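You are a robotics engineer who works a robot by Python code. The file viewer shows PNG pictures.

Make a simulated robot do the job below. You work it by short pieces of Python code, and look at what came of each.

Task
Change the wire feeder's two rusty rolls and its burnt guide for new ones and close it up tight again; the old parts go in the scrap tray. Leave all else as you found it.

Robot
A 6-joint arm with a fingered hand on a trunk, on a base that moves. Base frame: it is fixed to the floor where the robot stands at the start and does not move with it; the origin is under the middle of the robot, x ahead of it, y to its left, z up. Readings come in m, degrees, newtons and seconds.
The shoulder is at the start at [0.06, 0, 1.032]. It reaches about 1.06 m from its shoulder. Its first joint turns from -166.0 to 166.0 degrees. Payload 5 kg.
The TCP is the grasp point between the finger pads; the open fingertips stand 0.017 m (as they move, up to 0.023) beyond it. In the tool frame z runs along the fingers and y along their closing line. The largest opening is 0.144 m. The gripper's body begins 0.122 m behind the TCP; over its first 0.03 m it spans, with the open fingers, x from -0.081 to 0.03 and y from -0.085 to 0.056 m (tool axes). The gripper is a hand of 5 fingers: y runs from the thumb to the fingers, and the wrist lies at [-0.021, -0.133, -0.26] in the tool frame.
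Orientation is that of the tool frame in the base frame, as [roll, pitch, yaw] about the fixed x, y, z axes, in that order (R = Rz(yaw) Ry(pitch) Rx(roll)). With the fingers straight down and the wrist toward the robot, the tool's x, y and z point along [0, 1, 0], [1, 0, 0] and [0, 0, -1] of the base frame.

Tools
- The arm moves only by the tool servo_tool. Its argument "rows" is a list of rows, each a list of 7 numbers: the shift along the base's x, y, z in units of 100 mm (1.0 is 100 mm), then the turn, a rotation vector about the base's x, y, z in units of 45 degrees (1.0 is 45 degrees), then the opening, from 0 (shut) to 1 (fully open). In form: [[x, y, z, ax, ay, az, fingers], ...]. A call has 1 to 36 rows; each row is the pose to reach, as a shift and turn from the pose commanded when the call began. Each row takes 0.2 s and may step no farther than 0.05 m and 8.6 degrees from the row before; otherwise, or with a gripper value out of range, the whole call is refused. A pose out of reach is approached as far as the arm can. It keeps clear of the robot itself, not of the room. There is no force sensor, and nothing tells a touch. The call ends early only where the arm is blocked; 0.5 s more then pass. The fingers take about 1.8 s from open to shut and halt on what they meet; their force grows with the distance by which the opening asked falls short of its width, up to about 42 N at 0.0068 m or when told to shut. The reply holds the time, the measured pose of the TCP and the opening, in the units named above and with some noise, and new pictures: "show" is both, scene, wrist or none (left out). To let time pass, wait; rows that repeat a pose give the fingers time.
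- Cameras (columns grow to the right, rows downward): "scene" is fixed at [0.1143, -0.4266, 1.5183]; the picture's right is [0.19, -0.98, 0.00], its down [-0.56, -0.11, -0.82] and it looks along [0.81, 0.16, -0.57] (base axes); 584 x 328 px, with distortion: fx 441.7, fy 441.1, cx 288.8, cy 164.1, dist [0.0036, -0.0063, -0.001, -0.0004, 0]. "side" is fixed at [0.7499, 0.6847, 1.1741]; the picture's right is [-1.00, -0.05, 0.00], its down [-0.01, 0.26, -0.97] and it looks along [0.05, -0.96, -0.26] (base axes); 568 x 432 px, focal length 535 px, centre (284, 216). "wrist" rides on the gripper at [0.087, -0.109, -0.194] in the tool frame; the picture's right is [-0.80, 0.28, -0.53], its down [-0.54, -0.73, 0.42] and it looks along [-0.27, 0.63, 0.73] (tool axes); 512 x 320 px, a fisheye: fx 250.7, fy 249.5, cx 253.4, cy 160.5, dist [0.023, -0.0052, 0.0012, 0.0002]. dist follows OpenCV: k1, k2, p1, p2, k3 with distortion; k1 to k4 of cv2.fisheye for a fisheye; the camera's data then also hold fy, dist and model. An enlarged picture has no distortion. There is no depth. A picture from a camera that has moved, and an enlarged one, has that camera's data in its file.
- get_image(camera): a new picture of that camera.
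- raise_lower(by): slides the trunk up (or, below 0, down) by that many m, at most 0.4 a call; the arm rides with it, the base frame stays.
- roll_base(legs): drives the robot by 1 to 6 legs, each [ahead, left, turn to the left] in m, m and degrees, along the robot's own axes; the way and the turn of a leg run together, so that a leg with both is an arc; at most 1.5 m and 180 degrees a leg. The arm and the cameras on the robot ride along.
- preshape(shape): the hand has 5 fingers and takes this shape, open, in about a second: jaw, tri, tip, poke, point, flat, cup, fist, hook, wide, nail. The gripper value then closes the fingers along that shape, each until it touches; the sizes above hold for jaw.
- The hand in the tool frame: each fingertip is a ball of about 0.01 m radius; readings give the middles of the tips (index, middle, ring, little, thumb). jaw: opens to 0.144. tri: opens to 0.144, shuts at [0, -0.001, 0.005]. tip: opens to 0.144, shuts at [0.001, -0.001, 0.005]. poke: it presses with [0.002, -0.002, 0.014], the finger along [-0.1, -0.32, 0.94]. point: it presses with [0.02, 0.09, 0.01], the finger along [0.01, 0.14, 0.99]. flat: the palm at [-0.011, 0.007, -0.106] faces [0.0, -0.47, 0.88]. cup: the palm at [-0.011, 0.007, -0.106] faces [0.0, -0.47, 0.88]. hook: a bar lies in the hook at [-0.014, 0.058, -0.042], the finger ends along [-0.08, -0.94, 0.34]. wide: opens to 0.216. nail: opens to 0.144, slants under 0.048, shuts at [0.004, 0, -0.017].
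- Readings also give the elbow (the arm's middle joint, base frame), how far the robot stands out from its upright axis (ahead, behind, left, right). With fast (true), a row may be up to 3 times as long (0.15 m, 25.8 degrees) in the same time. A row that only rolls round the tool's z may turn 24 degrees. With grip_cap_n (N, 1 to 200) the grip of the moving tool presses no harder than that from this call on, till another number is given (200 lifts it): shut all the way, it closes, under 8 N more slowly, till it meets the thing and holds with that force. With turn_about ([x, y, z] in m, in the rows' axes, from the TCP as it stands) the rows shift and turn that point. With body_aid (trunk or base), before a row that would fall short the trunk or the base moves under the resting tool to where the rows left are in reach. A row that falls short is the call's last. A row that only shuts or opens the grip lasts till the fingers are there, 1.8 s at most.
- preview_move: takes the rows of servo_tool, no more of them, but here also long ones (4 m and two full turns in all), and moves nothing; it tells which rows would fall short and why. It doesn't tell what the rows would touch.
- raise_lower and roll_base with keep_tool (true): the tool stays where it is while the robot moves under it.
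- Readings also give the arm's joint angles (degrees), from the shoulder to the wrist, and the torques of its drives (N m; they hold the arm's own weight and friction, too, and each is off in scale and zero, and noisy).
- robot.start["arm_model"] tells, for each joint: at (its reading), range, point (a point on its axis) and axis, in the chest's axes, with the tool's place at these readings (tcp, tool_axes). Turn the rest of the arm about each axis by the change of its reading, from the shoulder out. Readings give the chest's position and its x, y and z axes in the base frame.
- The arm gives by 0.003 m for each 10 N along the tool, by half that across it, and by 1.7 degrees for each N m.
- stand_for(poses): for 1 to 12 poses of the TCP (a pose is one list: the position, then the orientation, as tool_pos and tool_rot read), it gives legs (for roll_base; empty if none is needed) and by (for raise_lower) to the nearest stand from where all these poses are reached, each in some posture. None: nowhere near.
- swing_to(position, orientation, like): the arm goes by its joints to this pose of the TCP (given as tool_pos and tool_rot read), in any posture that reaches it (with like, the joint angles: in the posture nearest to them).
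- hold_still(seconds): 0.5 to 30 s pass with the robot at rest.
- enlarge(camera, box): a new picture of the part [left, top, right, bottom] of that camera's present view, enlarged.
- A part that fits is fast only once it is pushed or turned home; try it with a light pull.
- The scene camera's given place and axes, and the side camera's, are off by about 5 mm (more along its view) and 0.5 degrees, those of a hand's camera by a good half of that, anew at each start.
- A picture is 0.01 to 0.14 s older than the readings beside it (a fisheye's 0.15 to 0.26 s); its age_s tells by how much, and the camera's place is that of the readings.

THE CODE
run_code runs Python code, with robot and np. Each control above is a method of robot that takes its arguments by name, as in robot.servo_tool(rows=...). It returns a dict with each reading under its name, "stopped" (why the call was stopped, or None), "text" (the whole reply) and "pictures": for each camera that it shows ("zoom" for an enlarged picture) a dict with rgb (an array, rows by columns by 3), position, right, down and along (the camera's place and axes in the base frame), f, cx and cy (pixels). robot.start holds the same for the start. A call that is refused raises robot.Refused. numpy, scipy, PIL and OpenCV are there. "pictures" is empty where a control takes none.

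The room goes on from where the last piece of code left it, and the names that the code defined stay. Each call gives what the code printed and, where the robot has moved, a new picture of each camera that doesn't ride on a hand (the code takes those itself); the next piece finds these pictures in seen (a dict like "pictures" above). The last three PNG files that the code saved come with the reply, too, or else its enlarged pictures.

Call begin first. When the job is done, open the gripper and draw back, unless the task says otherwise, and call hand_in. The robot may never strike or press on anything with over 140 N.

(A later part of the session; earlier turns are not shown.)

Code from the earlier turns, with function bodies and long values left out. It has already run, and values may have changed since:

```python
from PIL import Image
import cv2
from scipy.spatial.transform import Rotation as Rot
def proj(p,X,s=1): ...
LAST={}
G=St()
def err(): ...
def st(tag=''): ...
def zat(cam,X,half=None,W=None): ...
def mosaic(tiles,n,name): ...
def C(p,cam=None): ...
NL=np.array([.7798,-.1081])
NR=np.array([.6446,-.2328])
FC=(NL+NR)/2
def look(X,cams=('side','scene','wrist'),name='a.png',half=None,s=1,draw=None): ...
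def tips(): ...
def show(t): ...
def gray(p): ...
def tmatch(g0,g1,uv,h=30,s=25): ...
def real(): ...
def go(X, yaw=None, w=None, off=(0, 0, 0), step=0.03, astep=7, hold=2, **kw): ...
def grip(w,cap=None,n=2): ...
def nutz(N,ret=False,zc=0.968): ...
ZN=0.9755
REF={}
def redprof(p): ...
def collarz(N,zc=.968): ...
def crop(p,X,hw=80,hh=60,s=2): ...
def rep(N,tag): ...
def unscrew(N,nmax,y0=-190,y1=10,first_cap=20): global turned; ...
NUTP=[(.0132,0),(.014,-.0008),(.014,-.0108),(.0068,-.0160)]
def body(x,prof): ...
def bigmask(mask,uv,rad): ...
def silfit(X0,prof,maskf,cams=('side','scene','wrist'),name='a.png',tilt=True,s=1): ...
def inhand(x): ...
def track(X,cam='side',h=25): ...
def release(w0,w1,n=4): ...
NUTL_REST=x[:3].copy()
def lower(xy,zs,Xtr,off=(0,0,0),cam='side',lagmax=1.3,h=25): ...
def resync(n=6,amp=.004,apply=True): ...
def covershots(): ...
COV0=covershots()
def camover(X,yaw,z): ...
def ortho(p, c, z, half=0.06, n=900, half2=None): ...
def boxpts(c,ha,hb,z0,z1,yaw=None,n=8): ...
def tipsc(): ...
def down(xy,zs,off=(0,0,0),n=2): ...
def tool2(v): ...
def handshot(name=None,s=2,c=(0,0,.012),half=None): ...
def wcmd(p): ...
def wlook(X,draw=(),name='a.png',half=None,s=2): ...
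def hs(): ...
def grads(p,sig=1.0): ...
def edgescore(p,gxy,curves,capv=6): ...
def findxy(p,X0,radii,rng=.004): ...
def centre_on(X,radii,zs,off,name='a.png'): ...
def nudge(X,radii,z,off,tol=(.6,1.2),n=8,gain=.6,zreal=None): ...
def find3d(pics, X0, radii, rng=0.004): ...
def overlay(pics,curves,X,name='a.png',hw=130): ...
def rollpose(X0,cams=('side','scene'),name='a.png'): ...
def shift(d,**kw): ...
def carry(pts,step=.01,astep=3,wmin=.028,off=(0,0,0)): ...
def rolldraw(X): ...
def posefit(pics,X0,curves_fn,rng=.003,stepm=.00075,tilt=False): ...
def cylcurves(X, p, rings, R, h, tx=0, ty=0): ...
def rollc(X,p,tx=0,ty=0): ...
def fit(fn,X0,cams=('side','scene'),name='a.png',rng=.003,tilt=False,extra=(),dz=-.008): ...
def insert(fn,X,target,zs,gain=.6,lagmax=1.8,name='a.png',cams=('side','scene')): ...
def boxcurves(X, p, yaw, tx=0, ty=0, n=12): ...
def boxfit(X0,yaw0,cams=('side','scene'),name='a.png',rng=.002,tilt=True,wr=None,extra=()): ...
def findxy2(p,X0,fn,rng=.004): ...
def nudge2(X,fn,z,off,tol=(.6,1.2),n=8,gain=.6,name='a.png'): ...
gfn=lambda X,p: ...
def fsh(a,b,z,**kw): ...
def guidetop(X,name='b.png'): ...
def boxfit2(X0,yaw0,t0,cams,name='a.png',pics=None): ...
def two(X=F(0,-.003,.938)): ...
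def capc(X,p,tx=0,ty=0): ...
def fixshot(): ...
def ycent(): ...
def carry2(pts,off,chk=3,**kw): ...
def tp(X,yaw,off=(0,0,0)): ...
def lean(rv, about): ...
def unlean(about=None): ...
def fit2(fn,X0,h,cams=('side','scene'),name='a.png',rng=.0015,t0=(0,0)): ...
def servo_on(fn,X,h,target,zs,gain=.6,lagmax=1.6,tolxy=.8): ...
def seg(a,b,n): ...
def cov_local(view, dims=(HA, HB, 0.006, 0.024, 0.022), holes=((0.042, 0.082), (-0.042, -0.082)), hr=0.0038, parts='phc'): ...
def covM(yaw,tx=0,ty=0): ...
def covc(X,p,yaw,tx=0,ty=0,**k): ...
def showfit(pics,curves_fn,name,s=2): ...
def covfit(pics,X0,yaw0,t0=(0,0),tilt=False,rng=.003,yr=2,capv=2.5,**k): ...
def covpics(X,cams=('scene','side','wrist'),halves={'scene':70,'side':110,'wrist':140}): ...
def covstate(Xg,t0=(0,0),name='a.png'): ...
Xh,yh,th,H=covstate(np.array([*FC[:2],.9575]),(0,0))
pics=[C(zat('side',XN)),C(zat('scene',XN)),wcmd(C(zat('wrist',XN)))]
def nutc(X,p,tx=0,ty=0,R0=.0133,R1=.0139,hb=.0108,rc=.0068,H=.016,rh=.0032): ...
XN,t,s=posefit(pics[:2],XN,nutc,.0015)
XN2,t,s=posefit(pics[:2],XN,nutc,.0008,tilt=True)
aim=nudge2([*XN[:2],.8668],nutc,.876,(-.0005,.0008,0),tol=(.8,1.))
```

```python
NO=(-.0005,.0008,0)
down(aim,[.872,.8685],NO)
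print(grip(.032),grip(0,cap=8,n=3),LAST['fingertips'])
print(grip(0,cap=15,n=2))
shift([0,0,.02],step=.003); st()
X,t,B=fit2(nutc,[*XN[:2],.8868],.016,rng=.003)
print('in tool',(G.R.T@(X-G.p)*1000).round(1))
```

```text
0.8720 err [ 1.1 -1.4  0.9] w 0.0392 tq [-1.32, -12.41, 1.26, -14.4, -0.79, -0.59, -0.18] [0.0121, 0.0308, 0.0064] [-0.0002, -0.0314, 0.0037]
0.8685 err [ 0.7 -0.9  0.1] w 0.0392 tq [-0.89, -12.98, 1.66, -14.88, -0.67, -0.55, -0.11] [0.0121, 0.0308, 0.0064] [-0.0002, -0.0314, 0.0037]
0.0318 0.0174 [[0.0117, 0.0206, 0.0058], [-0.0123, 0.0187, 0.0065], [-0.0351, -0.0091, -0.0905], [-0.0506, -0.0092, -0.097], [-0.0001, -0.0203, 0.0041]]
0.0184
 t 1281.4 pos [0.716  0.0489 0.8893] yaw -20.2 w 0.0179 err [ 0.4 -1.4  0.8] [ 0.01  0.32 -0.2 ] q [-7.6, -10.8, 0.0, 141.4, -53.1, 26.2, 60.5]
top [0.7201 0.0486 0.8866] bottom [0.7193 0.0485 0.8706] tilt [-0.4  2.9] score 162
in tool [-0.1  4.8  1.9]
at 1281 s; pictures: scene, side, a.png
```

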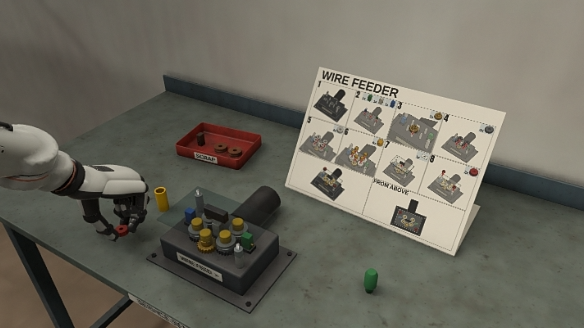

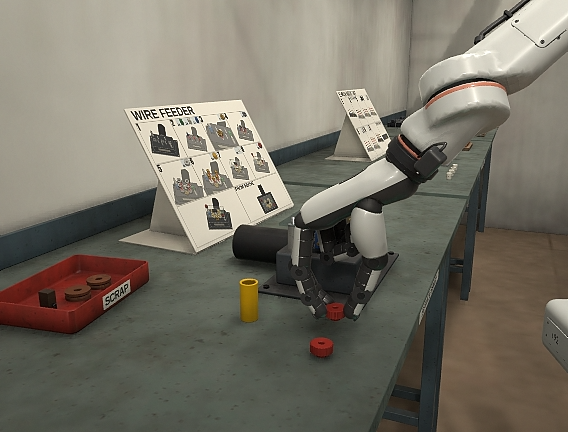

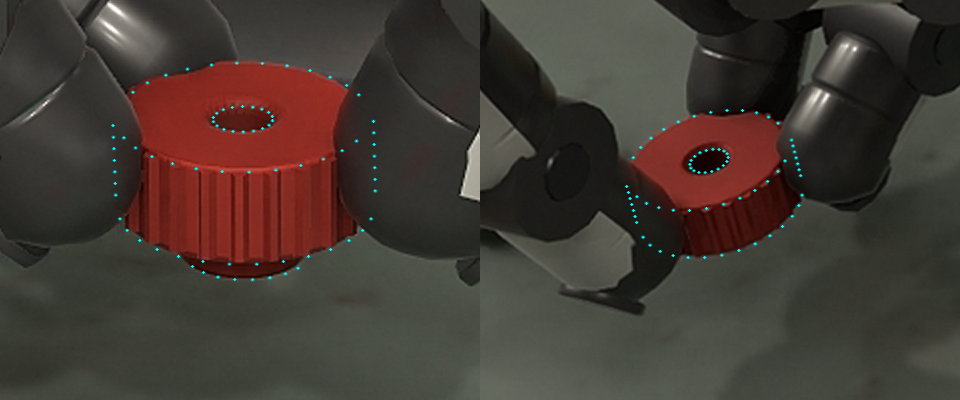

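```python
NO=(-.0002,.0012,0)
carry([([*G.p[:2],1.03],-20),([*NL[:2],1.03],10),([*NL[:2],.992],10)],step=.012,wmin=.014,off=NO)
resync(6,.002); go([*NL[:2],.990],10,off=NO); st()
X,t,B=fit2(nutc,[*NL[:2],.988],.016,rng=.003)
print('in tool',(G.R.T@(X-G.p)*1000).round(1),'off stud',((B[:2]-NL[:2])*1000).round(1))
```

```text
w 0.0179; w 0.0179; w 0.0179; 
resync mean [ 1.18 -1.94 -0.65] sd [0.63 0.75 0.24] rot [-0.3  -0.05 -0.47]
 t 1294.9 pos [ 0.7781 -0.1088  0.9899] yaw 10.2 w 0.0185 err [-0.5 -0.7 -0.1] [0.08 0.12 0.2 ] q [26.8, -1.7, 0.0, 116.4, 22.6, 46.3, -71.1]
top [ 0.7809 -0.1079  0.9889] bottom [ 0.7808 -0.1078  0.9729] tilt [0.6 0.5] score 124
in tool [-0.2  2.4  1.1] off stud [1.  0.3]
at 1295 s; pictures: scene, side, a.png
```

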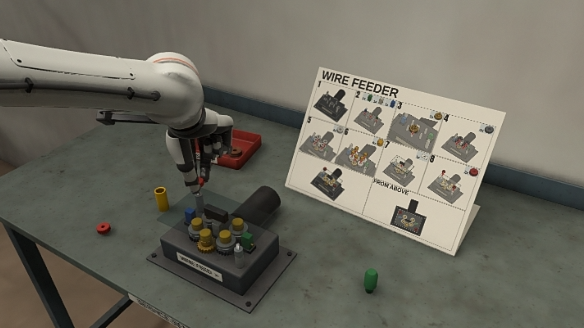

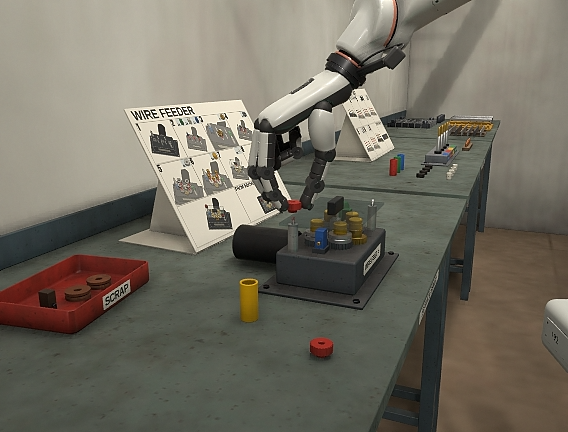

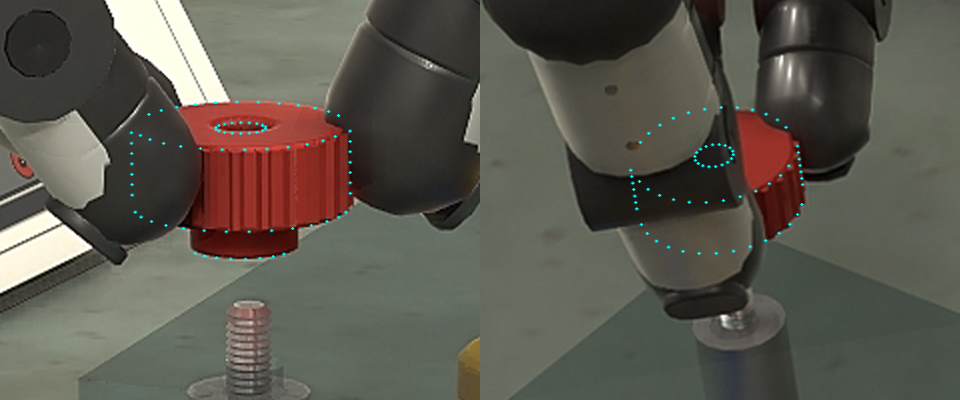

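```python
go([*NL[:2],.9845],-20,off=NO,astep=5); st()
X,t,B=fit2(nutc,[*NL[:2],.9832],.016,rng=.0025)
print('in tool',(G.R.T@(X-G.p)*1000).round(1),'off stud',((B[:2]-NL[:2])*1000).round(1))
```

```text
t 1296.6 pos [ 0.7797 -0.1071  0.9857] yaw -19.9 w 0.0185 err [1.  0.4 1.2] [ 0.32 -0.01  0.1 ] q [17.9, -6.5, 0.0, 122.2, -10.1, 31.7, -4.6]
top [ 0.7802 -0.1081  0.9834] bottom [ 0.7797 -0.108   0.9674] tilt [0.4 1.8] score 156
in tool [-0.1  1.6  1.1] off stud [-0.1  0.1]
at 1297 s; pictures: scene, side, a.png
```

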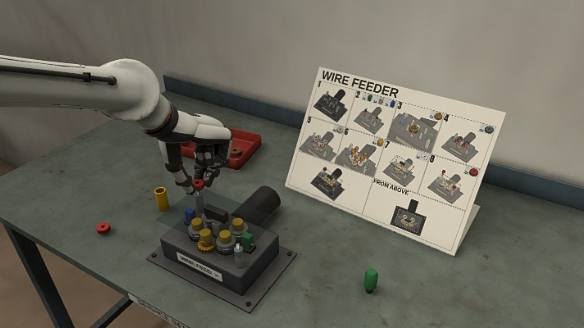

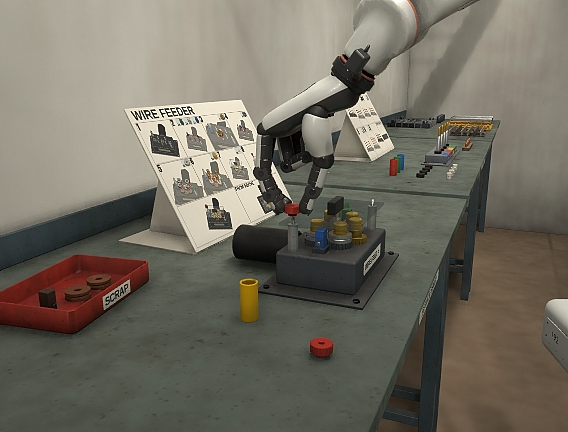

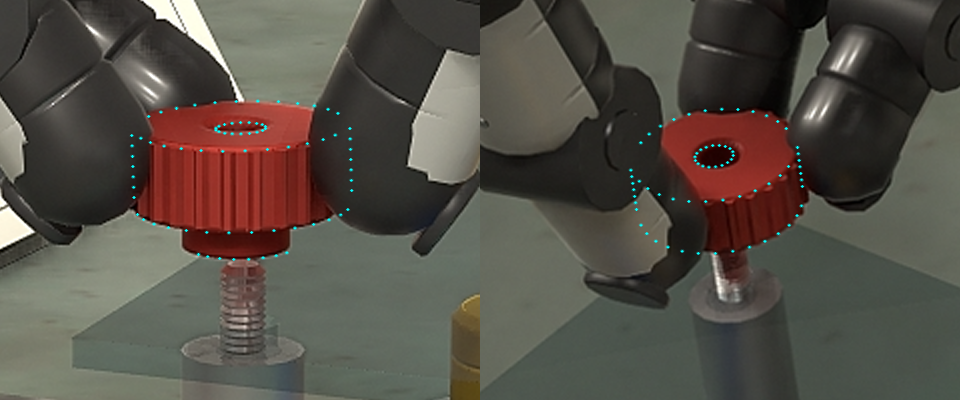

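```python
_nutc=nutc
def nutc(X,p,tx=0,ty=0):
    out=_nutc(X,p,tx,ty); M=Rot.from_rotvec([tx,ty,0],degrees=True).as_matrix()
    v=M.T@(p['position']-X); a=np.arctan2(v[1],v[0]); el=np.arctan2(v[2],np.hypot(v[0],v[1]))
    if el<np.radians(17):
        for s in(-1,1):
            t=a+s*np.pi/2; zz=np.linspace(-.0139,-.0156,14); out.append(np.stack([np.full(14,.0068*np.cos(t)),np.full(14,.0068*np.sin(t)),zz],1)@M.T+X)
    return out
d=np.array([-.0007,0,-.001]); shift(d); 
X,t,B=fit2(nutc,X+d,.016,name='b.png'); print('off stud',((B[:2]-NL[:2])*1000).round(1))
X=servo_on(nutc,X,.016,NL,(.981,.9795,.978),tolxy=.6,lagmax=1.2); st()
```

```text
top [ 0.7801 -0.1084  0.9825] bottom [ 0.7799 -0.1083  0.9665] tilt [0.4 0.7] score 179
off stud [ 0.1 -0.2]
top [ 0.7801 -0.1085  0.9825] bottom [ 0.7799 -0.1084  0.9665] tilt [0.3 0.8] score 181
  off [ 0.1 -0.3]
top [ 0.7797 -0.1085  0.9809] bottom [ 0.7795 -0.1084  0.9649] tilt [0.5 0.7] score 180
   off [-0.3 -0.3] lag -0.1 w 0.0185 tq [-1.36, -15.93, 1.53, -16.76]
top [ 0.7799 -0.1078  0.9784] bottom [ 0.7799 -0.1078  0.9624] tilt [ 0. -0.] score 181
   off [0.1 0.3] lag -1.1 w 0.0175 tq [-1.57, -16.78, 2.14, -17.35]
top [ 0.7799 -0.1077  0.9785] bottom [ 0.7799 -0.1076  0.9625] tilt [0.2 0.1] score 181
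   off [0.1 0.5] lag 0.5 w 0.0175 tq [-1.43, -15.65, 1.58, -18.18]
 t 1299.6 pos [ 0.7781 -0.1071  0.9813] yaw -19.8 w 0.0175 err [0.  0.3 1.1] [ 0.09 -0.03  0.2 ] q [17.8, -6.4, 0.0, 122.7, -10.2, 31.0, -4.2]
at 1300 s; pictures: scene, side, b.png, a.png
```

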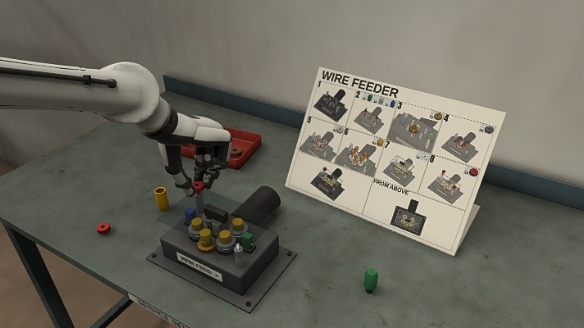

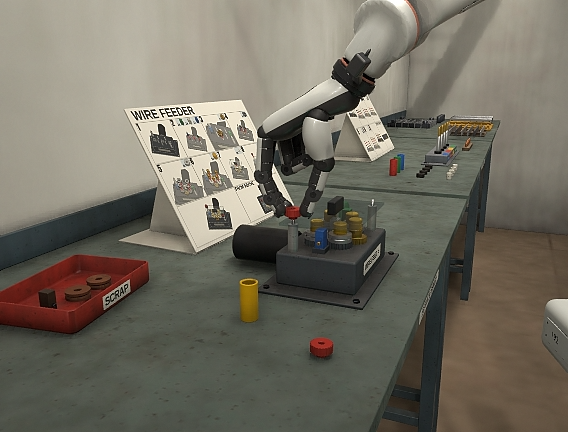

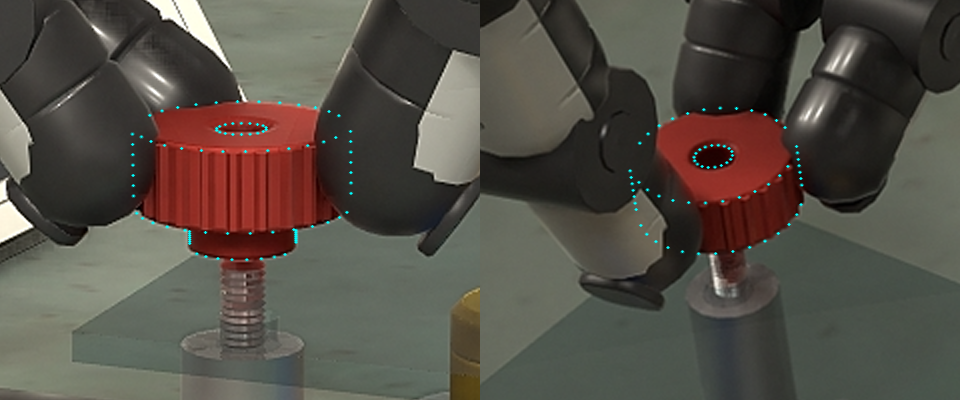

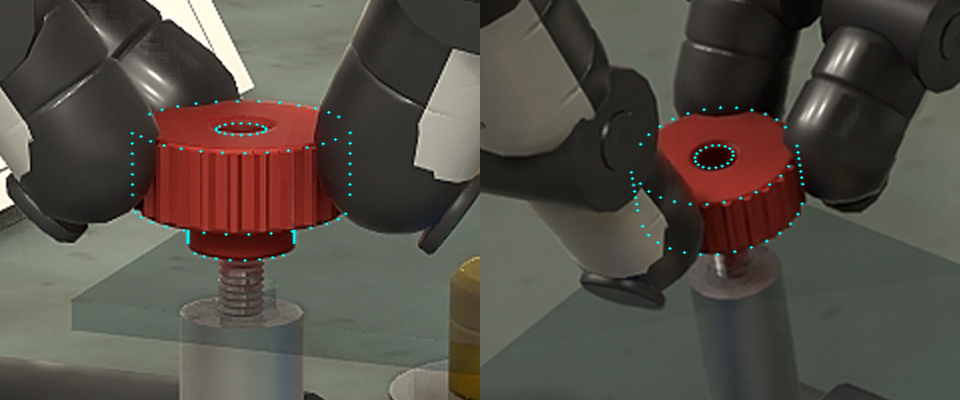

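```python
AX=(G.p+G.R@np.array(NO)).copy(); print(AX, NL)
z0=AX[2]
go([*AX[:2],z0-.0012],-20,off=NO); print(err()[0].round(1),LAST['joint torques'])
for y in (-60,-105,-150,-190):
    go([*AX[:2],z0-.0012+(y+20)/360*.001],y,off=NO,astep=5); print(y,err()[0].round(1),err()[1].round(1),LAST['grip_width'],LAST['joint torques'])
X,t,B=fit2(nutc,[*NL[:2],.978],.016,name='b.png')
go([*AX[:2],z0+.002],-190,off=NO); print(err()[0].round(1),LAST['joint torques'])
X,t,B=fit2(nutc,[*NL[:2],.979],.016,rng=.002)
```

```text
[ 0.7791 -0.108   0.9802] [ 0.7798 -0.1081]
[-0.1  0.2  2.1] [-1.35, -14.89, 1.52, -16.64, 0.15, -1.58, -0.2]
-60 [-0.5  1.   1.2] [ 0.3 -0.3  0.3] 0.0176 [-1.31, -16.15, 1.55, -16.18, -1.26, -1.06, -0.1]
-105 [-1.5  1.3  1.4] [-0.1 -0.3  0.2] 0.0175 [-0.71, -19.67, 2.03, -16.03, -2.54, -0.66, -0.03]
-150 [-0.4  2.6  1.4] [-0.2 -0.   0.3] 0.0173 [0.78, -25.2, 1.54, -11.71, -1.76, 0.28, 0.02]
-190 [1.5 1.3 1.8] [-0.3  0.2  0.2] 0.0176 [0.93, -28.53, 2.11, -11.75, -0.85, 0.7, 0.01]
top [ 0.7795 -0.1083  0.9779] bottom [ 0.7794 -0.1078  0.9619] tilt [1.9 0.2] score 130
[ 0.   1.9 -0.2] [0.29, -31.07, 1.94, -13.3, -1.28, 0.64, 0.28]
top [ 0.7795 -0.1086  0.9778] bottom [ 0.7798 -0.1081  0.9618] tilt [ 1.8 -1. ] score 134
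at 1310 s; pictures: scene, side, b.png, a.png
```

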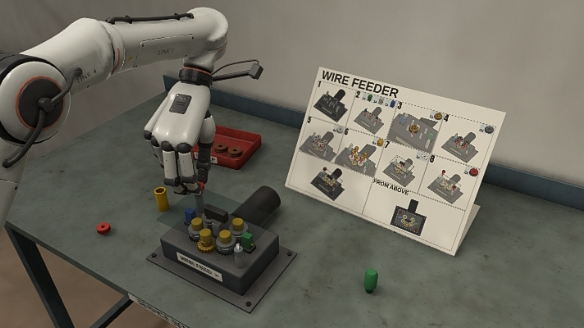

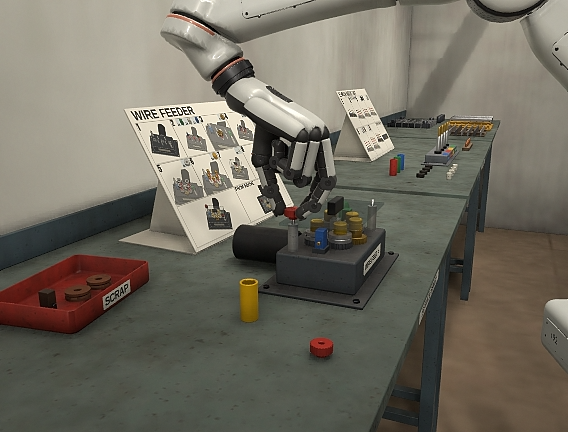

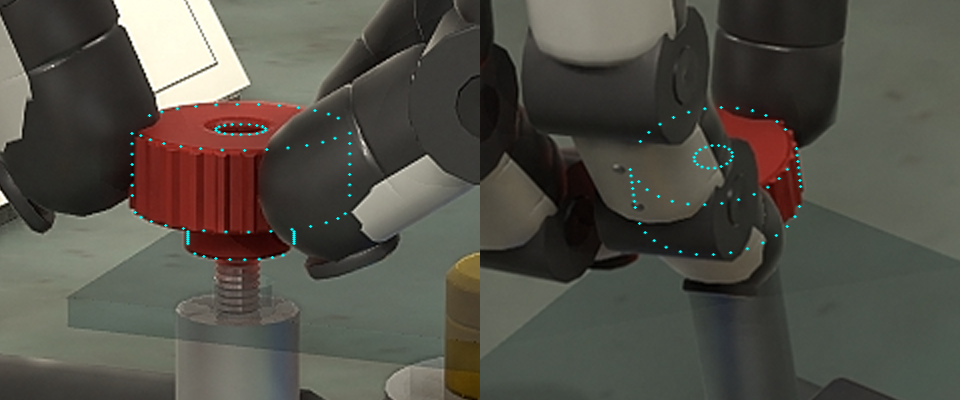

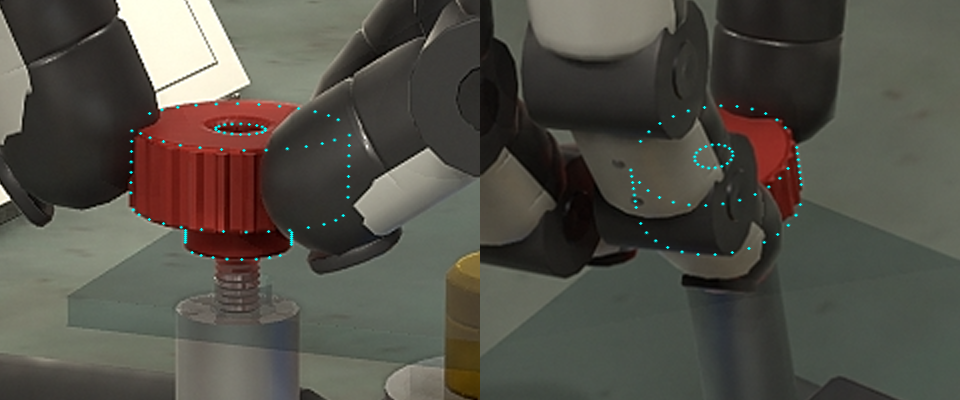

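```python
def nuth(N,z):
    p=C(zat('side',[*N[:2],z-.008])); g=grads(p,1.2)
    zs=np.arange(z-.002,z+.002,.00005)
    best=max((edgescore(p,g,nutc(np.array([N[0]+dx,N[1],zz]),p)),zz) for zz in zs for dx in(-.0003,0,.0003))
    return best[1],p
def stroke(N,AX,ztop,y0=10,y1=-190,cap=20,verbose=False):
    z=max(ztop+.0015,ZN)
    if LAST['grip_width']<0.03:
        go([*AX[:2],z],None,None,NO); release(.02,.042,3)
    go([*AX[:2],z+.002],None,None,NO,hold=0)
    go([*AX[:2],z+.002],y0,None,NO,astep=12); go([*AX[:2],z],y0,None,NO); grip(.032,n=1); grip(0,cap=cap)
    ys=np.linspace(y0,y1,5)[1:]; log=[]
    for y in ys:
        go([*AX[:2],max(z+(y-y0)/360*.001,ZN-.0003)],y,None,NO,astep=7,hold=1); e=err(); log.append((round(e[1][2],1),LAST['joint torques'][6],LAST['grip_width']))
        if verbose: print(y,e[0].round(1),e[1].round(1),LAST['joint torques'])
    h,p=nuth(N,ztop-.0005); print('top %.5f'%h,log,err()[0].round(1))
    return h
AXL=AX+[0,-.0003,0]
h=.9778
for i in range(4): h=stroke(NL,AXL,h)
X,t,B=fit2(nutc,[*NL[:2],h],.016)
```

```text
top 0.97740 [(np.float64(0.1), -0.43, 0.0209), (np.float64(0.1), -0.2, 0.0208), (np.float64(0.1), -0.16, 0.0207), (np.float64(0.2), -0.19, 0.0197)] [0.7 1.1 0.1]
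top 0.97685 [(np.float64(0.2), -0.5, 0.0188), (np.float64(0.2), -0.45, 0.0193), (np.float64(-0.0), -0.3, 0.0189), (np.float64(0.1), -0.22, 0.0189)] [-1.9  1.3  0.9]
top 0.97630 [(np.float64(0.4), -0.24, 0.0188), (np.float64(0.0), -0.05, 0.0186), (np.float64(0.2), -0.03, 0.019), (np.float64(-0.0), 0.19, 0.018)] [0.5 2.1 0.2]
top 0.97575 [(np.float64(0.2), -0.2, 0.017), (np.float64(0.3), -0.12, 0.0164), (np.float64(-0.1), -0.08, 0.0157), (np.float64(0.1), 0.17, 0.0155)] [-0.1 -0.3  2.1]
top [ 0.7796 -0.1079  0.9758] bottom [ 0.7796 -0.1076  0.9598] tilt [1.1 0.2] score 143
at 1390 s; pictures: scene, side, a.png
```

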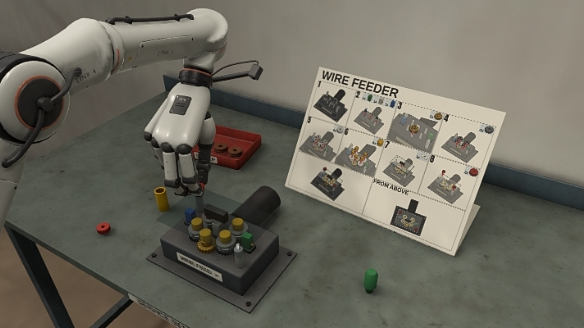

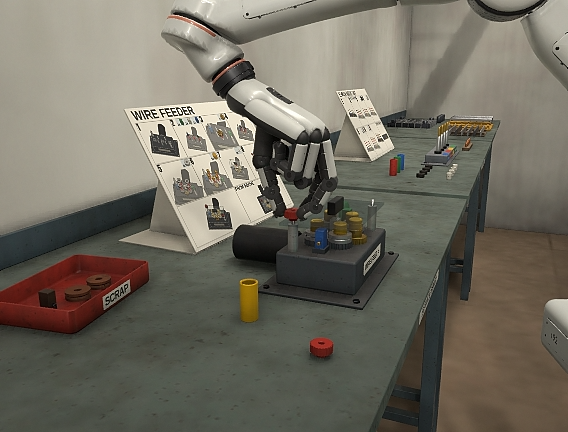

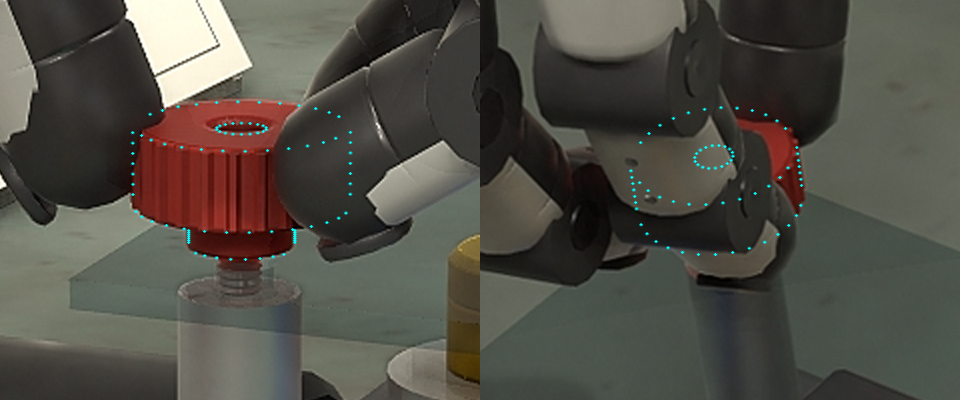

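```python
release(.02,.042,3); go([*AXL[:2],.985],None,None,NO); go([*AXL[:2],.985],-90,None,NO,astep=12); resync(6,.002)
AXL=np.array([*NL[:2],0])+[-.0004,0,0]
for i in range(3): h=stroke(NL,AXL,h)
X,t,B=fit2(nutc,[*NL[:2],h],.016)
```

```text
resync mean [-1.47  1.29  1.95] sd [0.7  0.69 0.69] rot [ 0.1  -0.17  0.3 ]
top 0.97525 [(np.float64(0.1), -0.03, 0.0185), (np.float64(-0.0), 0.07, 0.0184), (np.float64(-0.3), 0.15, 0.0183), (np.float64(-0.1), 0.03, 0.018)] [ 0.5  2.  -0.1]
top 0.97465 [(np.float64(-0.1), -0.24, 0.0181), (np.float64(0.1), -0.03, 0.0169), (np.float64(-0.4), 0.07, 0.0166), (np.float64(-0.3), 0.11, 0.0164)] [1.  0.3 0.6]
top 0.97410 [(np.float64(0.2), -0.15, 0.0189), (np.float64(0.3), 0.06, 0.0185), (np.float64(-0.1), 0.3, 0.0186), (np.float64(0.0), 0.24, 0.0189)] [1.1 0.7 0.9]
top [ 0.7796 -0.1079  0.9742] bottom [ 0.7799 -0.1074  0.9582] tilt [ 2.  -1.1] score 135
at 1454 s; pictures: scene, side, a.png
```

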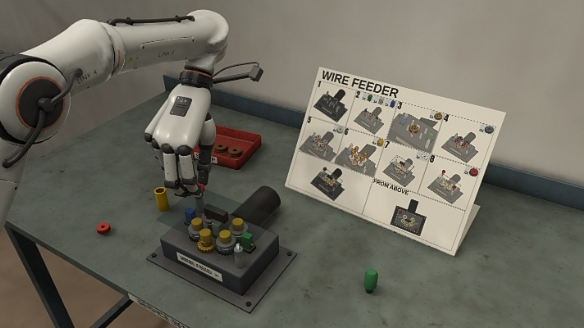

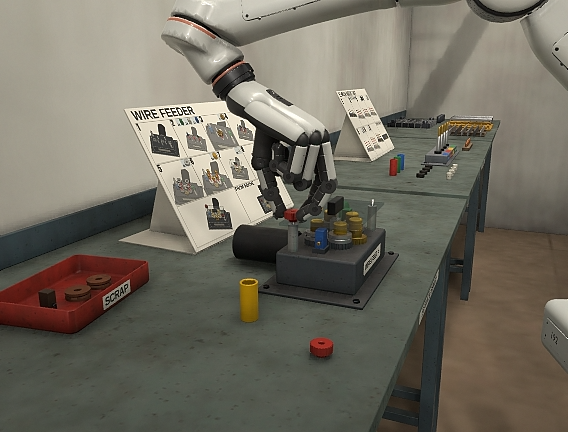

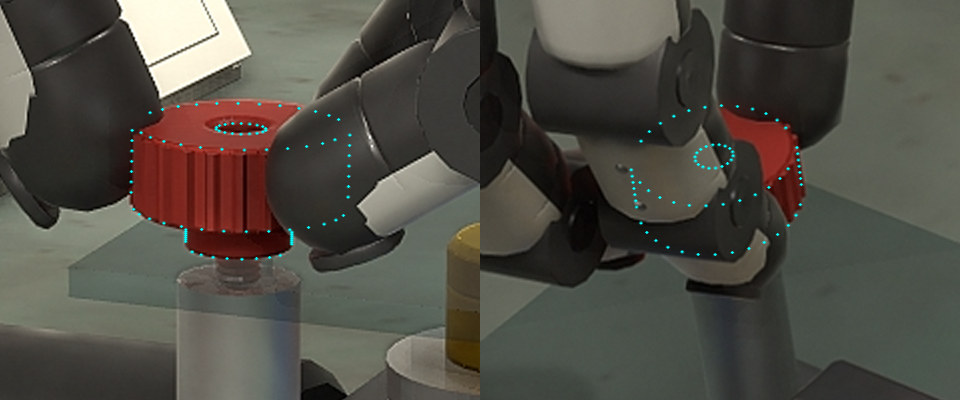

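```python
def regrip(AX,z,y0,cap):
    if LAST['grip_width']<0.03: release(.02,.042,3)
    go([*AX[:2],z+.003],None,None,NO,hold=0)
    go([*AX[:2],z+.003],y0,None,NO,astep=12); go([*AX[:2],z],y0,None,NO); grip(.032,n=1); return grip(0,cap=cap)
def ribs(N,z):
    # brightness profile of the knurl in the side view, by angle round the nut
    p=C(zat('side',[*N[:2],z-.008])); v=p['position'][:2]-N[:2]; a=np.arctan2(v[1],v[0])
    th=np.radians(np.arange(-30,30.01,.5)); out=0
    for dz in np.linspace(-.003,-.009,7):
        uv=proj(p,np.stack([N[0]+.0136*np.cos(a+th),N[1]+.0136*np.sin(a+th),np.full(len(th),z+dz)],1))
        out=out+cv2.remap(p['rgb'][...,0].astype(np.float32),uv[None,:,0].astype(np.float32),uv[None,:,1].astype(np.float32),cv2.INTER_LINEAR)[0]
    out=out/7; out=out-np.convolve(np.pad(out,15,mode='reflect'),np.ones(31)/31,'valid')
    c=(out*np.hanning(len(th))*np.exp(-1j*24*th)).sum()
    return (-np.degrees(np.angle(c))/24)%15,abs(c),p
def creep(N,AX,z,ys,h):
    for y in ys:
        go([*AX[:2],z],y,None,NO,astep=5); e=err(); h,p=nuth(N,h); ph,am,_=ribs(N,h)
        print('yaw',y,'top %.5f'%h,'rib %.1f (%.0f)'%(ph,am),'lag',e[1].round(1),e[0].round(1),'tq',LAST['joint torques'][4:],'w',LAST['grip_width'],np.round(np.array(LAST['fingertips'])[[0,1,4],0]*1000,1))
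        if e[1][2]>1.8: break
    return h
print(regrip(AXL,.9752,10,30))
h=creep(NL,AXL,.9752,np.arange(10,-191,-20),h)
```

```text
0.0186
yaw 10 top 0.97415 rib 6.0 (207) lag [ 0.  -0.1 -0.1] [-1.1  0.  -0.4] tq [1.97, -0.85, -0.19] w 0.0174 [ 11.6 -12.9   0.4]
yaw -10 top 0.97405 rib 4.1 (225) lag [-0.  -0.1 -0.1] [-1.7  0.2 -0.9] tq [0.94, -3.23, -0.06] w 0.0172 [ 11.6 -12.5   0.4]
yaw -30 top 0.97400 rib 1.2 (222) lag [0.4 0.  0.2] [-1.5  0.  -0.4] tq [-0.93, -2.68, -0.06] w 0.0172 [ 11.6 -12.5   0.4]
yaw -50 top 0.97395 rib 13.4 (305) lag [ 0.2 -0.1 -0.3] [-0.8  0.7 -1.9] tq [-2.61, -1.86, 0.04] w 0.0165 [ 11.7 -11.9  -0.8]
yaw -70 top 0.97385 rib 2.1 (243) lag [ 0.3 -0.2  0.1] [ 0.2  1.4 -0.2] tq [-2.98, -1.28, -0.03] w 0.0164 [ 11.7 -12.8  -0.8]
yaw -90 top 0.97375 rib 5.4 (20) lag [ 0.3 -0.1 -0.1] [-0.2  2.3 -0.3] tq [-3.31, -0.73, -0.03] w 0.0164 [ 11.7 -12.8  -0.8]
yaw -110 top 0.97360 rib 14.4 (143) lag [ 0.1  0.1 -0.1] [-0.8  2.4  0.6] tq [-3.26, -0.8, 0.1] w 0.0164 [ 12.5 -12.8   0.1]
yaw -130 top 0.97375 rib 3.6 (152) lag [ 0.3 -0.3 -0.2] [-0.6  2.8 -0.2] tq [-3.29, -0.71, 0.13] w 0.0165 [ 12.5 -12.8   0.1]
yaw -150 top 0.97365 rib 13.8 (152) lag [-0.  -0.1  0. ] [ 0.8  3.2 -0.9] tq [-2.48, -0.41, 0.04] w 0.0164 [ 12.5 -12.8   0.1]
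yaw -170 top 0.97370 rib 11.3 (307) lag [ 0.1 -0.1 -0.2] [ 0.5  1.7 -0.6] tq [-2.17, 0.01, 0.15] w 0.0164 [ 12.5 -12.8   0.1]
yaw -190 top 0.97365 rib 7.7 (346) lag [ 0.2  0.2 -0.2] [ 1.9  1.4 -1.5] tq [-1.7, 0.3, 0.24] w 0.0165 [ 12.5 -12.8   0.1]
at 1479 s; pictures: scene, side, 2909_zoom.png, 2912_zoom.png, 2913_zoom.png
```

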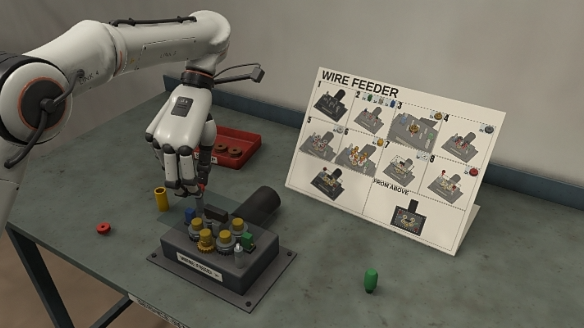

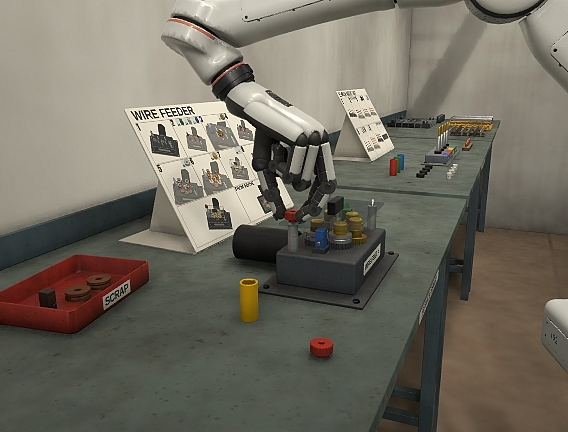

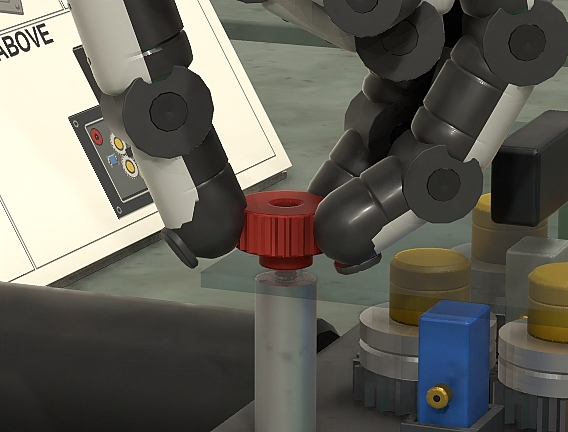

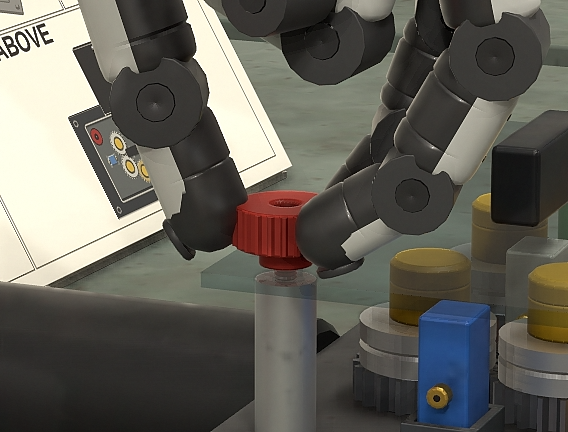

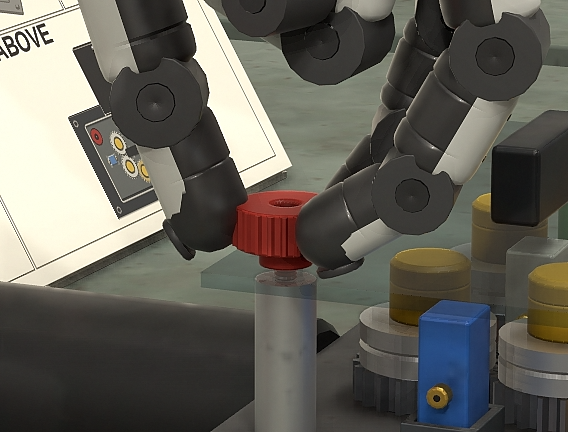

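```python
print(regrip(AXL+[.0004,-.0008,0],.9755,10,30))
h=creep(NL,AXL+[.0004,-.0008,0],.9755,np.arange(10,-71,-10),h)
```

```text
0.0172
yaw 10 top 0.97360 rib 4.9 (170) lag [ 0.1  0.  -0.1] [ 0.4 -0.4  0. ] tq [1.57, -0.49, -0.19] w 0.0149 [ 13.  -12.2   0.2]
yaw 0 top 0.97355 rib 11.9 (209) lag [-0.1 -0.2 -0.2] [ 0.1 -0.2  0. ] tq [1.19, -1.73, -0.23] w 0.0143 [ 13.  -12.8   0.2]
yaw -10 top 0.97350 rib 4.2 (199) lag [ 0.3 -0.1 -0.2] [-0.3  1.  -0.6] tq [0.77, -2.17, -0.16] w 0.0143 [ 13.  -12.8   0.2]
yaw -20 top 0.97350 rib 10.8 (196) lag [-0.  -0.3 -0.2] [-0.2  1.  -0.7] tq [-0.22, -2.77, -0.11] w 0.0144 [ 12.6 -13.1  -0.2]
yaw -30 top 0.97345 rib 1.7 (260) lag [ 0.1 -0.1 -0.2] [-0.4  1.  -0.7] tq [-0.86, -2.51, -0.18] w 0.0144 [ 12.6 -13.1  -1.4]
yaw -40 top 0.97340 rib 4.9 (330) lag [-0.1 -0.4 -0.3] [-0.7  0.8 -0.7] tq [-1.54, -2.22, -0.06] w 0.0147 [ 12.6 -13.1   0.1]
yaw -50 top 0.97340 rib 11.0 (367) lag [-0.1 -0.1 -0.2] [-0.6  0.4  0.7] tq [-1.99, -1.9, 0.04] w 0.0147 [ 12.6 -13.1   0.1]
yaw -60 top 0.97335 rib 2.2 (228) lag [-0.1 -0.3 -0.2] [-0.8  0.6  0.7] tq [-2.48, -1.42, 0.11] w 0.0147 [ 12.6 -13.1   0.1]
yaw -70 top 0.97330 rib 4.5 (212) lag [-0.3  0.1 -0.4] [-1.3  0.5 -0.6] tq [-2.79, -1.44, 0.21] w 0.0148 [ 12.6 -13.1  -1. ]
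at 1498 s; pictures: scene, side, 2957_zoom.png, 2960_zoom.png, 2961_zoom.png
```

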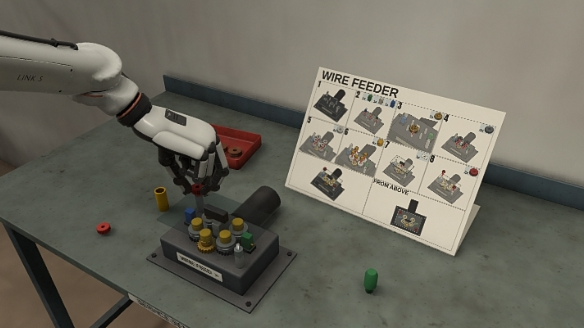

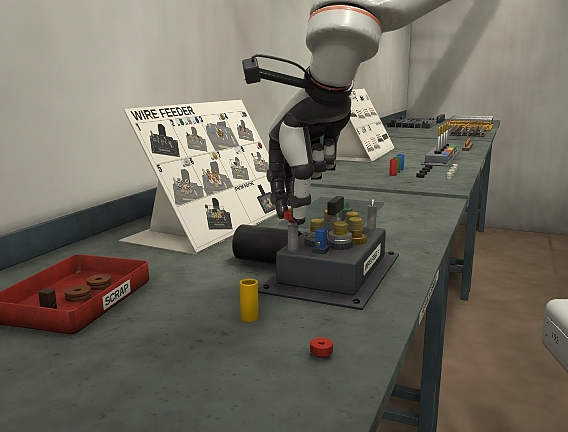

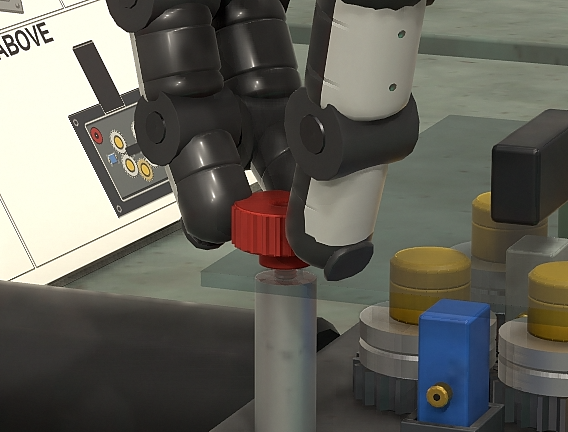

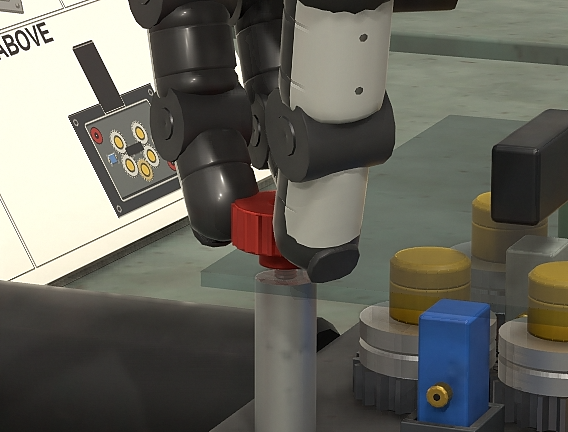

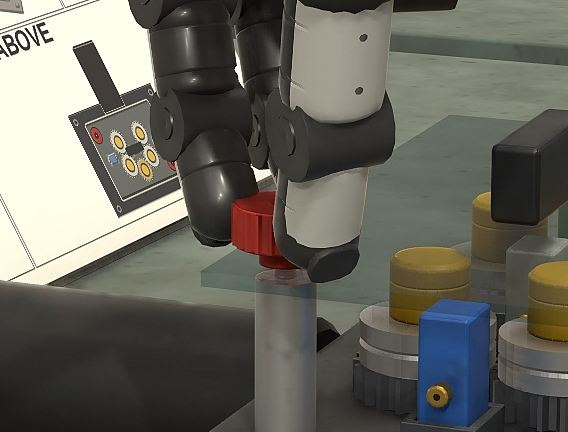

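```python
h=creep(NL,AXL+[.0004,-.0008,0],.9753,np.arange(-80,-191,-10),h)
X,t,B=fit2(nutc,[*NL[:2],h],.016)
```

```text
yaw -80 top 0.97330 rib 5.4 (66) lag [-0.3 -0.2 -0. ] [-1.1  0.8 -0.4] tq [-3.9, -1.17, 0.2] w 0.0147 [ 13.1 -14.5  -1. ]
yaw -90 top 0.97375 rib 7.8 (66) lag [-0.1  0.1  0.1] [-0.8  0.8  0.7] tq [-3.72, -1.05, 0.17] w 0.0145 [ 11.7 -14.5  -1. ]
yaw -100 top 0.97305 rib 14.3 (171) lag [ 0.  -0.  -0.1] [-0.8  1.1  0.7] tq [-3.41, -0.8, 0.11] w 0.0145 [ 11.7 -14.5  -1. ]
yaw -110 top 0.97325 rib 9.4 (71) lag [-0.  -0.4  0.1] [-0.8  1.1  0.8] tq [-3.35, -0.54, 0.18] w 0.0145 [ 11.7 -14.5  -1. ]
yaw -120 top 0.97330 rib 14.2 (73) lag [ 0.  -0.   0.1] [-1.3  0.7 -0.1] tq [-3.57, -0.64, 0.25] w 0.0145 [ 11.7 -14.5  -1.7]
yaw -130 top 0.97330 rib 9.5 (202) lag [-0.1 -0.   0.2] [-0.9  0.6 -0.1] tq [-3.71, -0.81, 0.3] w 0.0146 [ 11.7 -14.5  -1.7]
yaw -140 top 0.97330 rib 14.0 (244) lag [-0.4  0.3  0.1] [0.2 2.5 0.4] tq [-3.65, -0.99, 0.49] w 0.0149 [ 11.7 -14.5  -1.7]
yaw -150 top 0.97330 rib 5.8 (156) lag [-0.2  0.3  0.4] [0.3 2.6 0.5] tq [-3.06, -0.62, 0.47] w 0.0144 [ 11.7 -14.5  -1.7]
yaw -160 top 0.97330 rib 13.7 (202) lag [-0.2  0.2  0.2] [0.5 2.4 0.5] tq [-2.98, -0.87, 0.5] w 0.0144 [ 11.7 -13.5  -1.7]
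yaw -170 top 0.97335 rib 5.8 (267) lag [-0.1 -0.   0.3] [ 0.8  1.2 -0.5] tq [-2.5, -0.19, 0.35] w 0.0144 [ 11.7 -13.5  -1.7]
yaw -180 top 0.97335 rib 13.2 (352) lag [-0.1  0.2  0.4] [ 0.7  1.1 -0.5] tq [-2.12, -0.05, 0.39] w 0.0144 [ 11.7 -13.5  -1.6]
yaw -190 top 0.97325 rib 12.7 (280) lag [-0.4  0.2 -0.2] [-3.9 -1.4  1. ] tq [0.03, -0.63, -0.45] w 0.0127 [ 11.3 -11.5  17.6]
top [ 0.7799 -0.1083  0.9732] bottom [ 0.7798 -0.1082  0.9572] tilt [0.4 0.2] score 140
at 1509 s; pictures: scene, side, a.png
```

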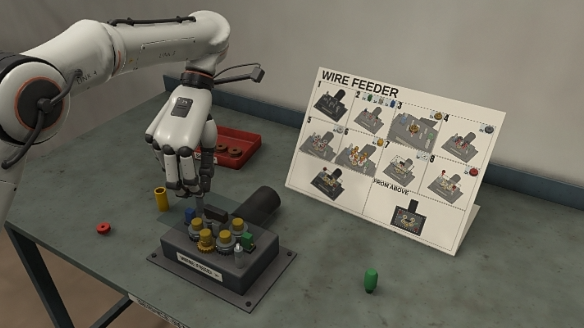

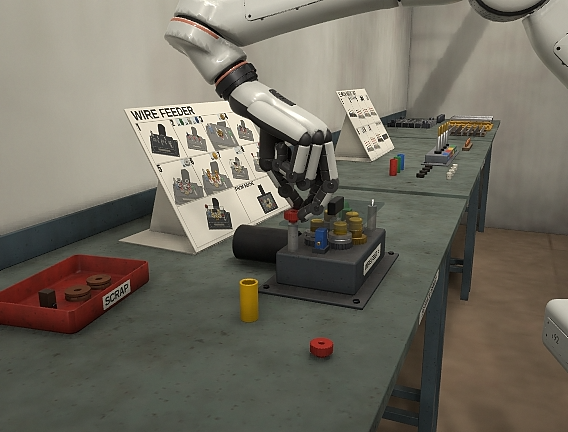

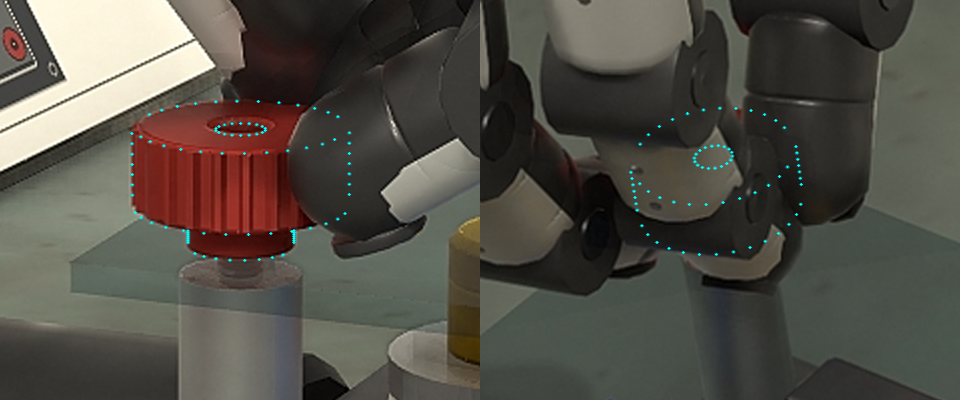

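```python
print(release(.016,.044,6),LAST['fingertips'])
go([*AXL[:2],.990],None,None,NO,step=.004)
go([*AXL[:2],.990],-20,None,NO,astep=12); resync(6,.002)
def nuth_p(p,N,z):
    g=grads(p,1.2); zs=np.arange(z-.001,z+.001,.000025)
    return max((edgescore(p,g,nutc(np.array([N[0]+dx,N[1],zz]),p)),zz) for zz in zs for dx in(-.0003,-.00015,0,.00015,.0003))[1]
print(type(REF), REF.keys() if isinstance(REF,dict) else len(REF))
p=C(zat('side',[*NL[:2],.966])); print('now',nuth_p(p,NL,.9733),collarz(NL)[:2])
try:
    print('orig',nuth_p(COV0['sL'],NL,.9733))
    mosaic([crop(COV0['sL'],[*NL[:2],.966]),crop(p,[*NL[:2],.966])],2,'a.png')
except Exception as e: print(e)
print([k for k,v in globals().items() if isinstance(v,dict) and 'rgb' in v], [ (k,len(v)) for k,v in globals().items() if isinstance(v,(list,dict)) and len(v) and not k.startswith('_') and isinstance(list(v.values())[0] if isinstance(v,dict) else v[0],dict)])
```

```text
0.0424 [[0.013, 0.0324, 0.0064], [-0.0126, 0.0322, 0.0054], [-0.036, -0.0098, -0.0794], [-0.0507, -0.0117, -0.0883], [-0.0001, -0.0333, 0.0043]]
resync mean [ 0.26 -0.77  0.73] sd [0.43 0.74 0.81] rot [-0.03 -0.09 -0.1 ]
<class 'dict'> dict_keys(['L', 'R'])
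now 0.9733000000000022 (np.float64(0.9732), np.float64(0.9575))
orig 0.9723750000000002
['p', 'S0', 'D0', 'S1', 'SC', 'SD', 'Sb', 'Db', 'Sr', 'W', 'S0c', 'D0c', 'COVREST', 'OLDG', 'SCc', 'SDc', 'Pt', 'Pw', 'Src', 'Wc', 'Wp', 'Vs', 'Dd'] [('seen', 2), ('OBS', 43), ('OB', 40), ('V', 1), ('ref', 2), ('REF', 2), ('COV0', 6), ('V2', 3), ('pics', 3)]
at 1523 s; pictures: scene, side, a.png
```

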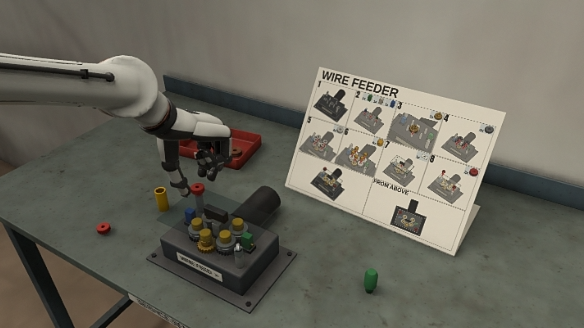

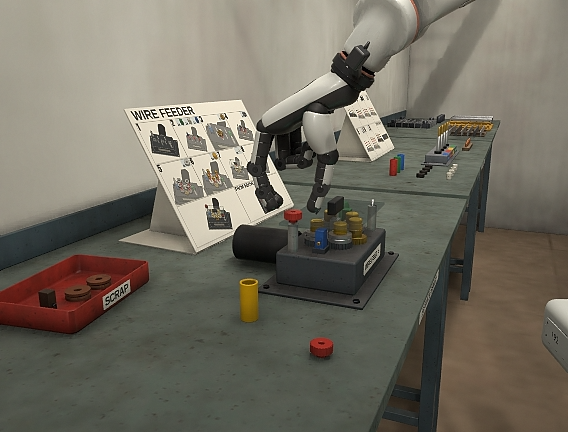

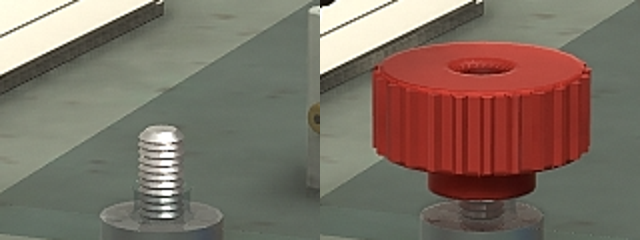

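```python
for k,N_ in (('L',NL),('R',NR)):
    r=REF[k]; r=C(r) if 'rgb' in r else r
    print(k,r.get('cam'),r['position'],r['f'])
print(p['position'],p['f'])
def asside(r):
    return r
for k,N_ in (('L',NL),('R',NR)):
    print(k,nuth_p(REF[k],N_,.9733))
mosaic([crop(REF['L'],[*NL[:2],.966]),crop(p,[*NL[:2],.966]),crop(REF['R'],[*NR[:2],.966])],3,'a.png')
```

```text
L side [0.7537 0.6871 1.1748] 3212.5
R side [0.7537 0.6871 1.1748] 3211.3
[0.7537 0.6871 1.1748] 3211.3
L 0.9726500000000008
R 0.9724000000000003
at 1523 s; pictures: a.png
```

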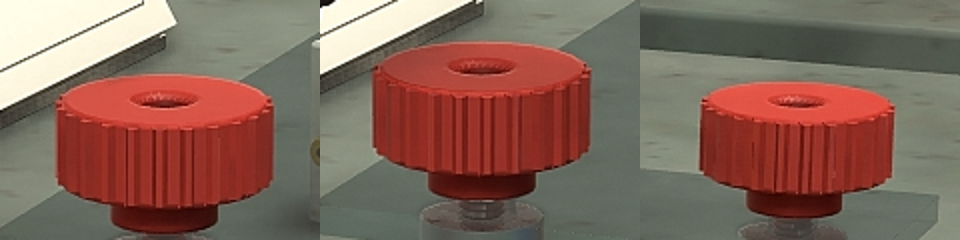

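```python
def warp_to(a,b):
    # same fixed camera: map picture a into the view of picture b
    def K(p): return np.array([[p['f'],0,p['cx']],[0,p['f'],p['cy']],[0,0,1]])@np.array([p['right'],p['down'],p['along']])
    return cv2.warpPerspective(a['rgb'],K(b)@np.linalg.inv(K(a)),b['rgb'].shape[1::-1],flags=cv2.INTER_CUBIC)
def shiftof(A,Bm,box,s=60):
    x0,y0,x1,y1=box; g=lambda im:cv2.cvtColor(im,cv2.COLOR_RGB2GRAY).astype(np.float32)
    T=g(Bm)[y0:y1,x0:x1]; X0,Y0=max(0,x0-s),max(0,y0-s); r=cv2.matchTemplate(g(A)[Y0:y1+s,X0:x1+s],T,cv2.TM_CCOEFF_NORMED)
    j,i=np.unravel_index(r.argmax(),r.shape); sub=lambda a,b,c:.5*(a-c)/(a-2*b+c)
    return np.array([X0+i+sub(*r[j,i-1:i+2])-x0,Y0+j+sub(*r[j-1:j+2,i])-y0]).round(2),round(float(r.max()),2)
A=warp_to(REF['L'],p)
for nm,box in (('sheet',(120,120,280,200)),('blue',(420,300,490,360)),('post top',(245,266,325,310)),('nut',(232,188,340,262))):
    print(nm,shiftof(A,p['rgb'],box))
Image.fromarray(np.hstack([A,p['rgb']])).save('a.png')
```

```text
sheet (array([-41.98,  29.96]), 0.68)
blue (array([-13.56,  15.41]), 0.87)
post top (array([-13.63,  15.94]), 0.95)
nut (array([-13.58,  16.04]), 0.86)
at 1523 s; pictures: a.png
```

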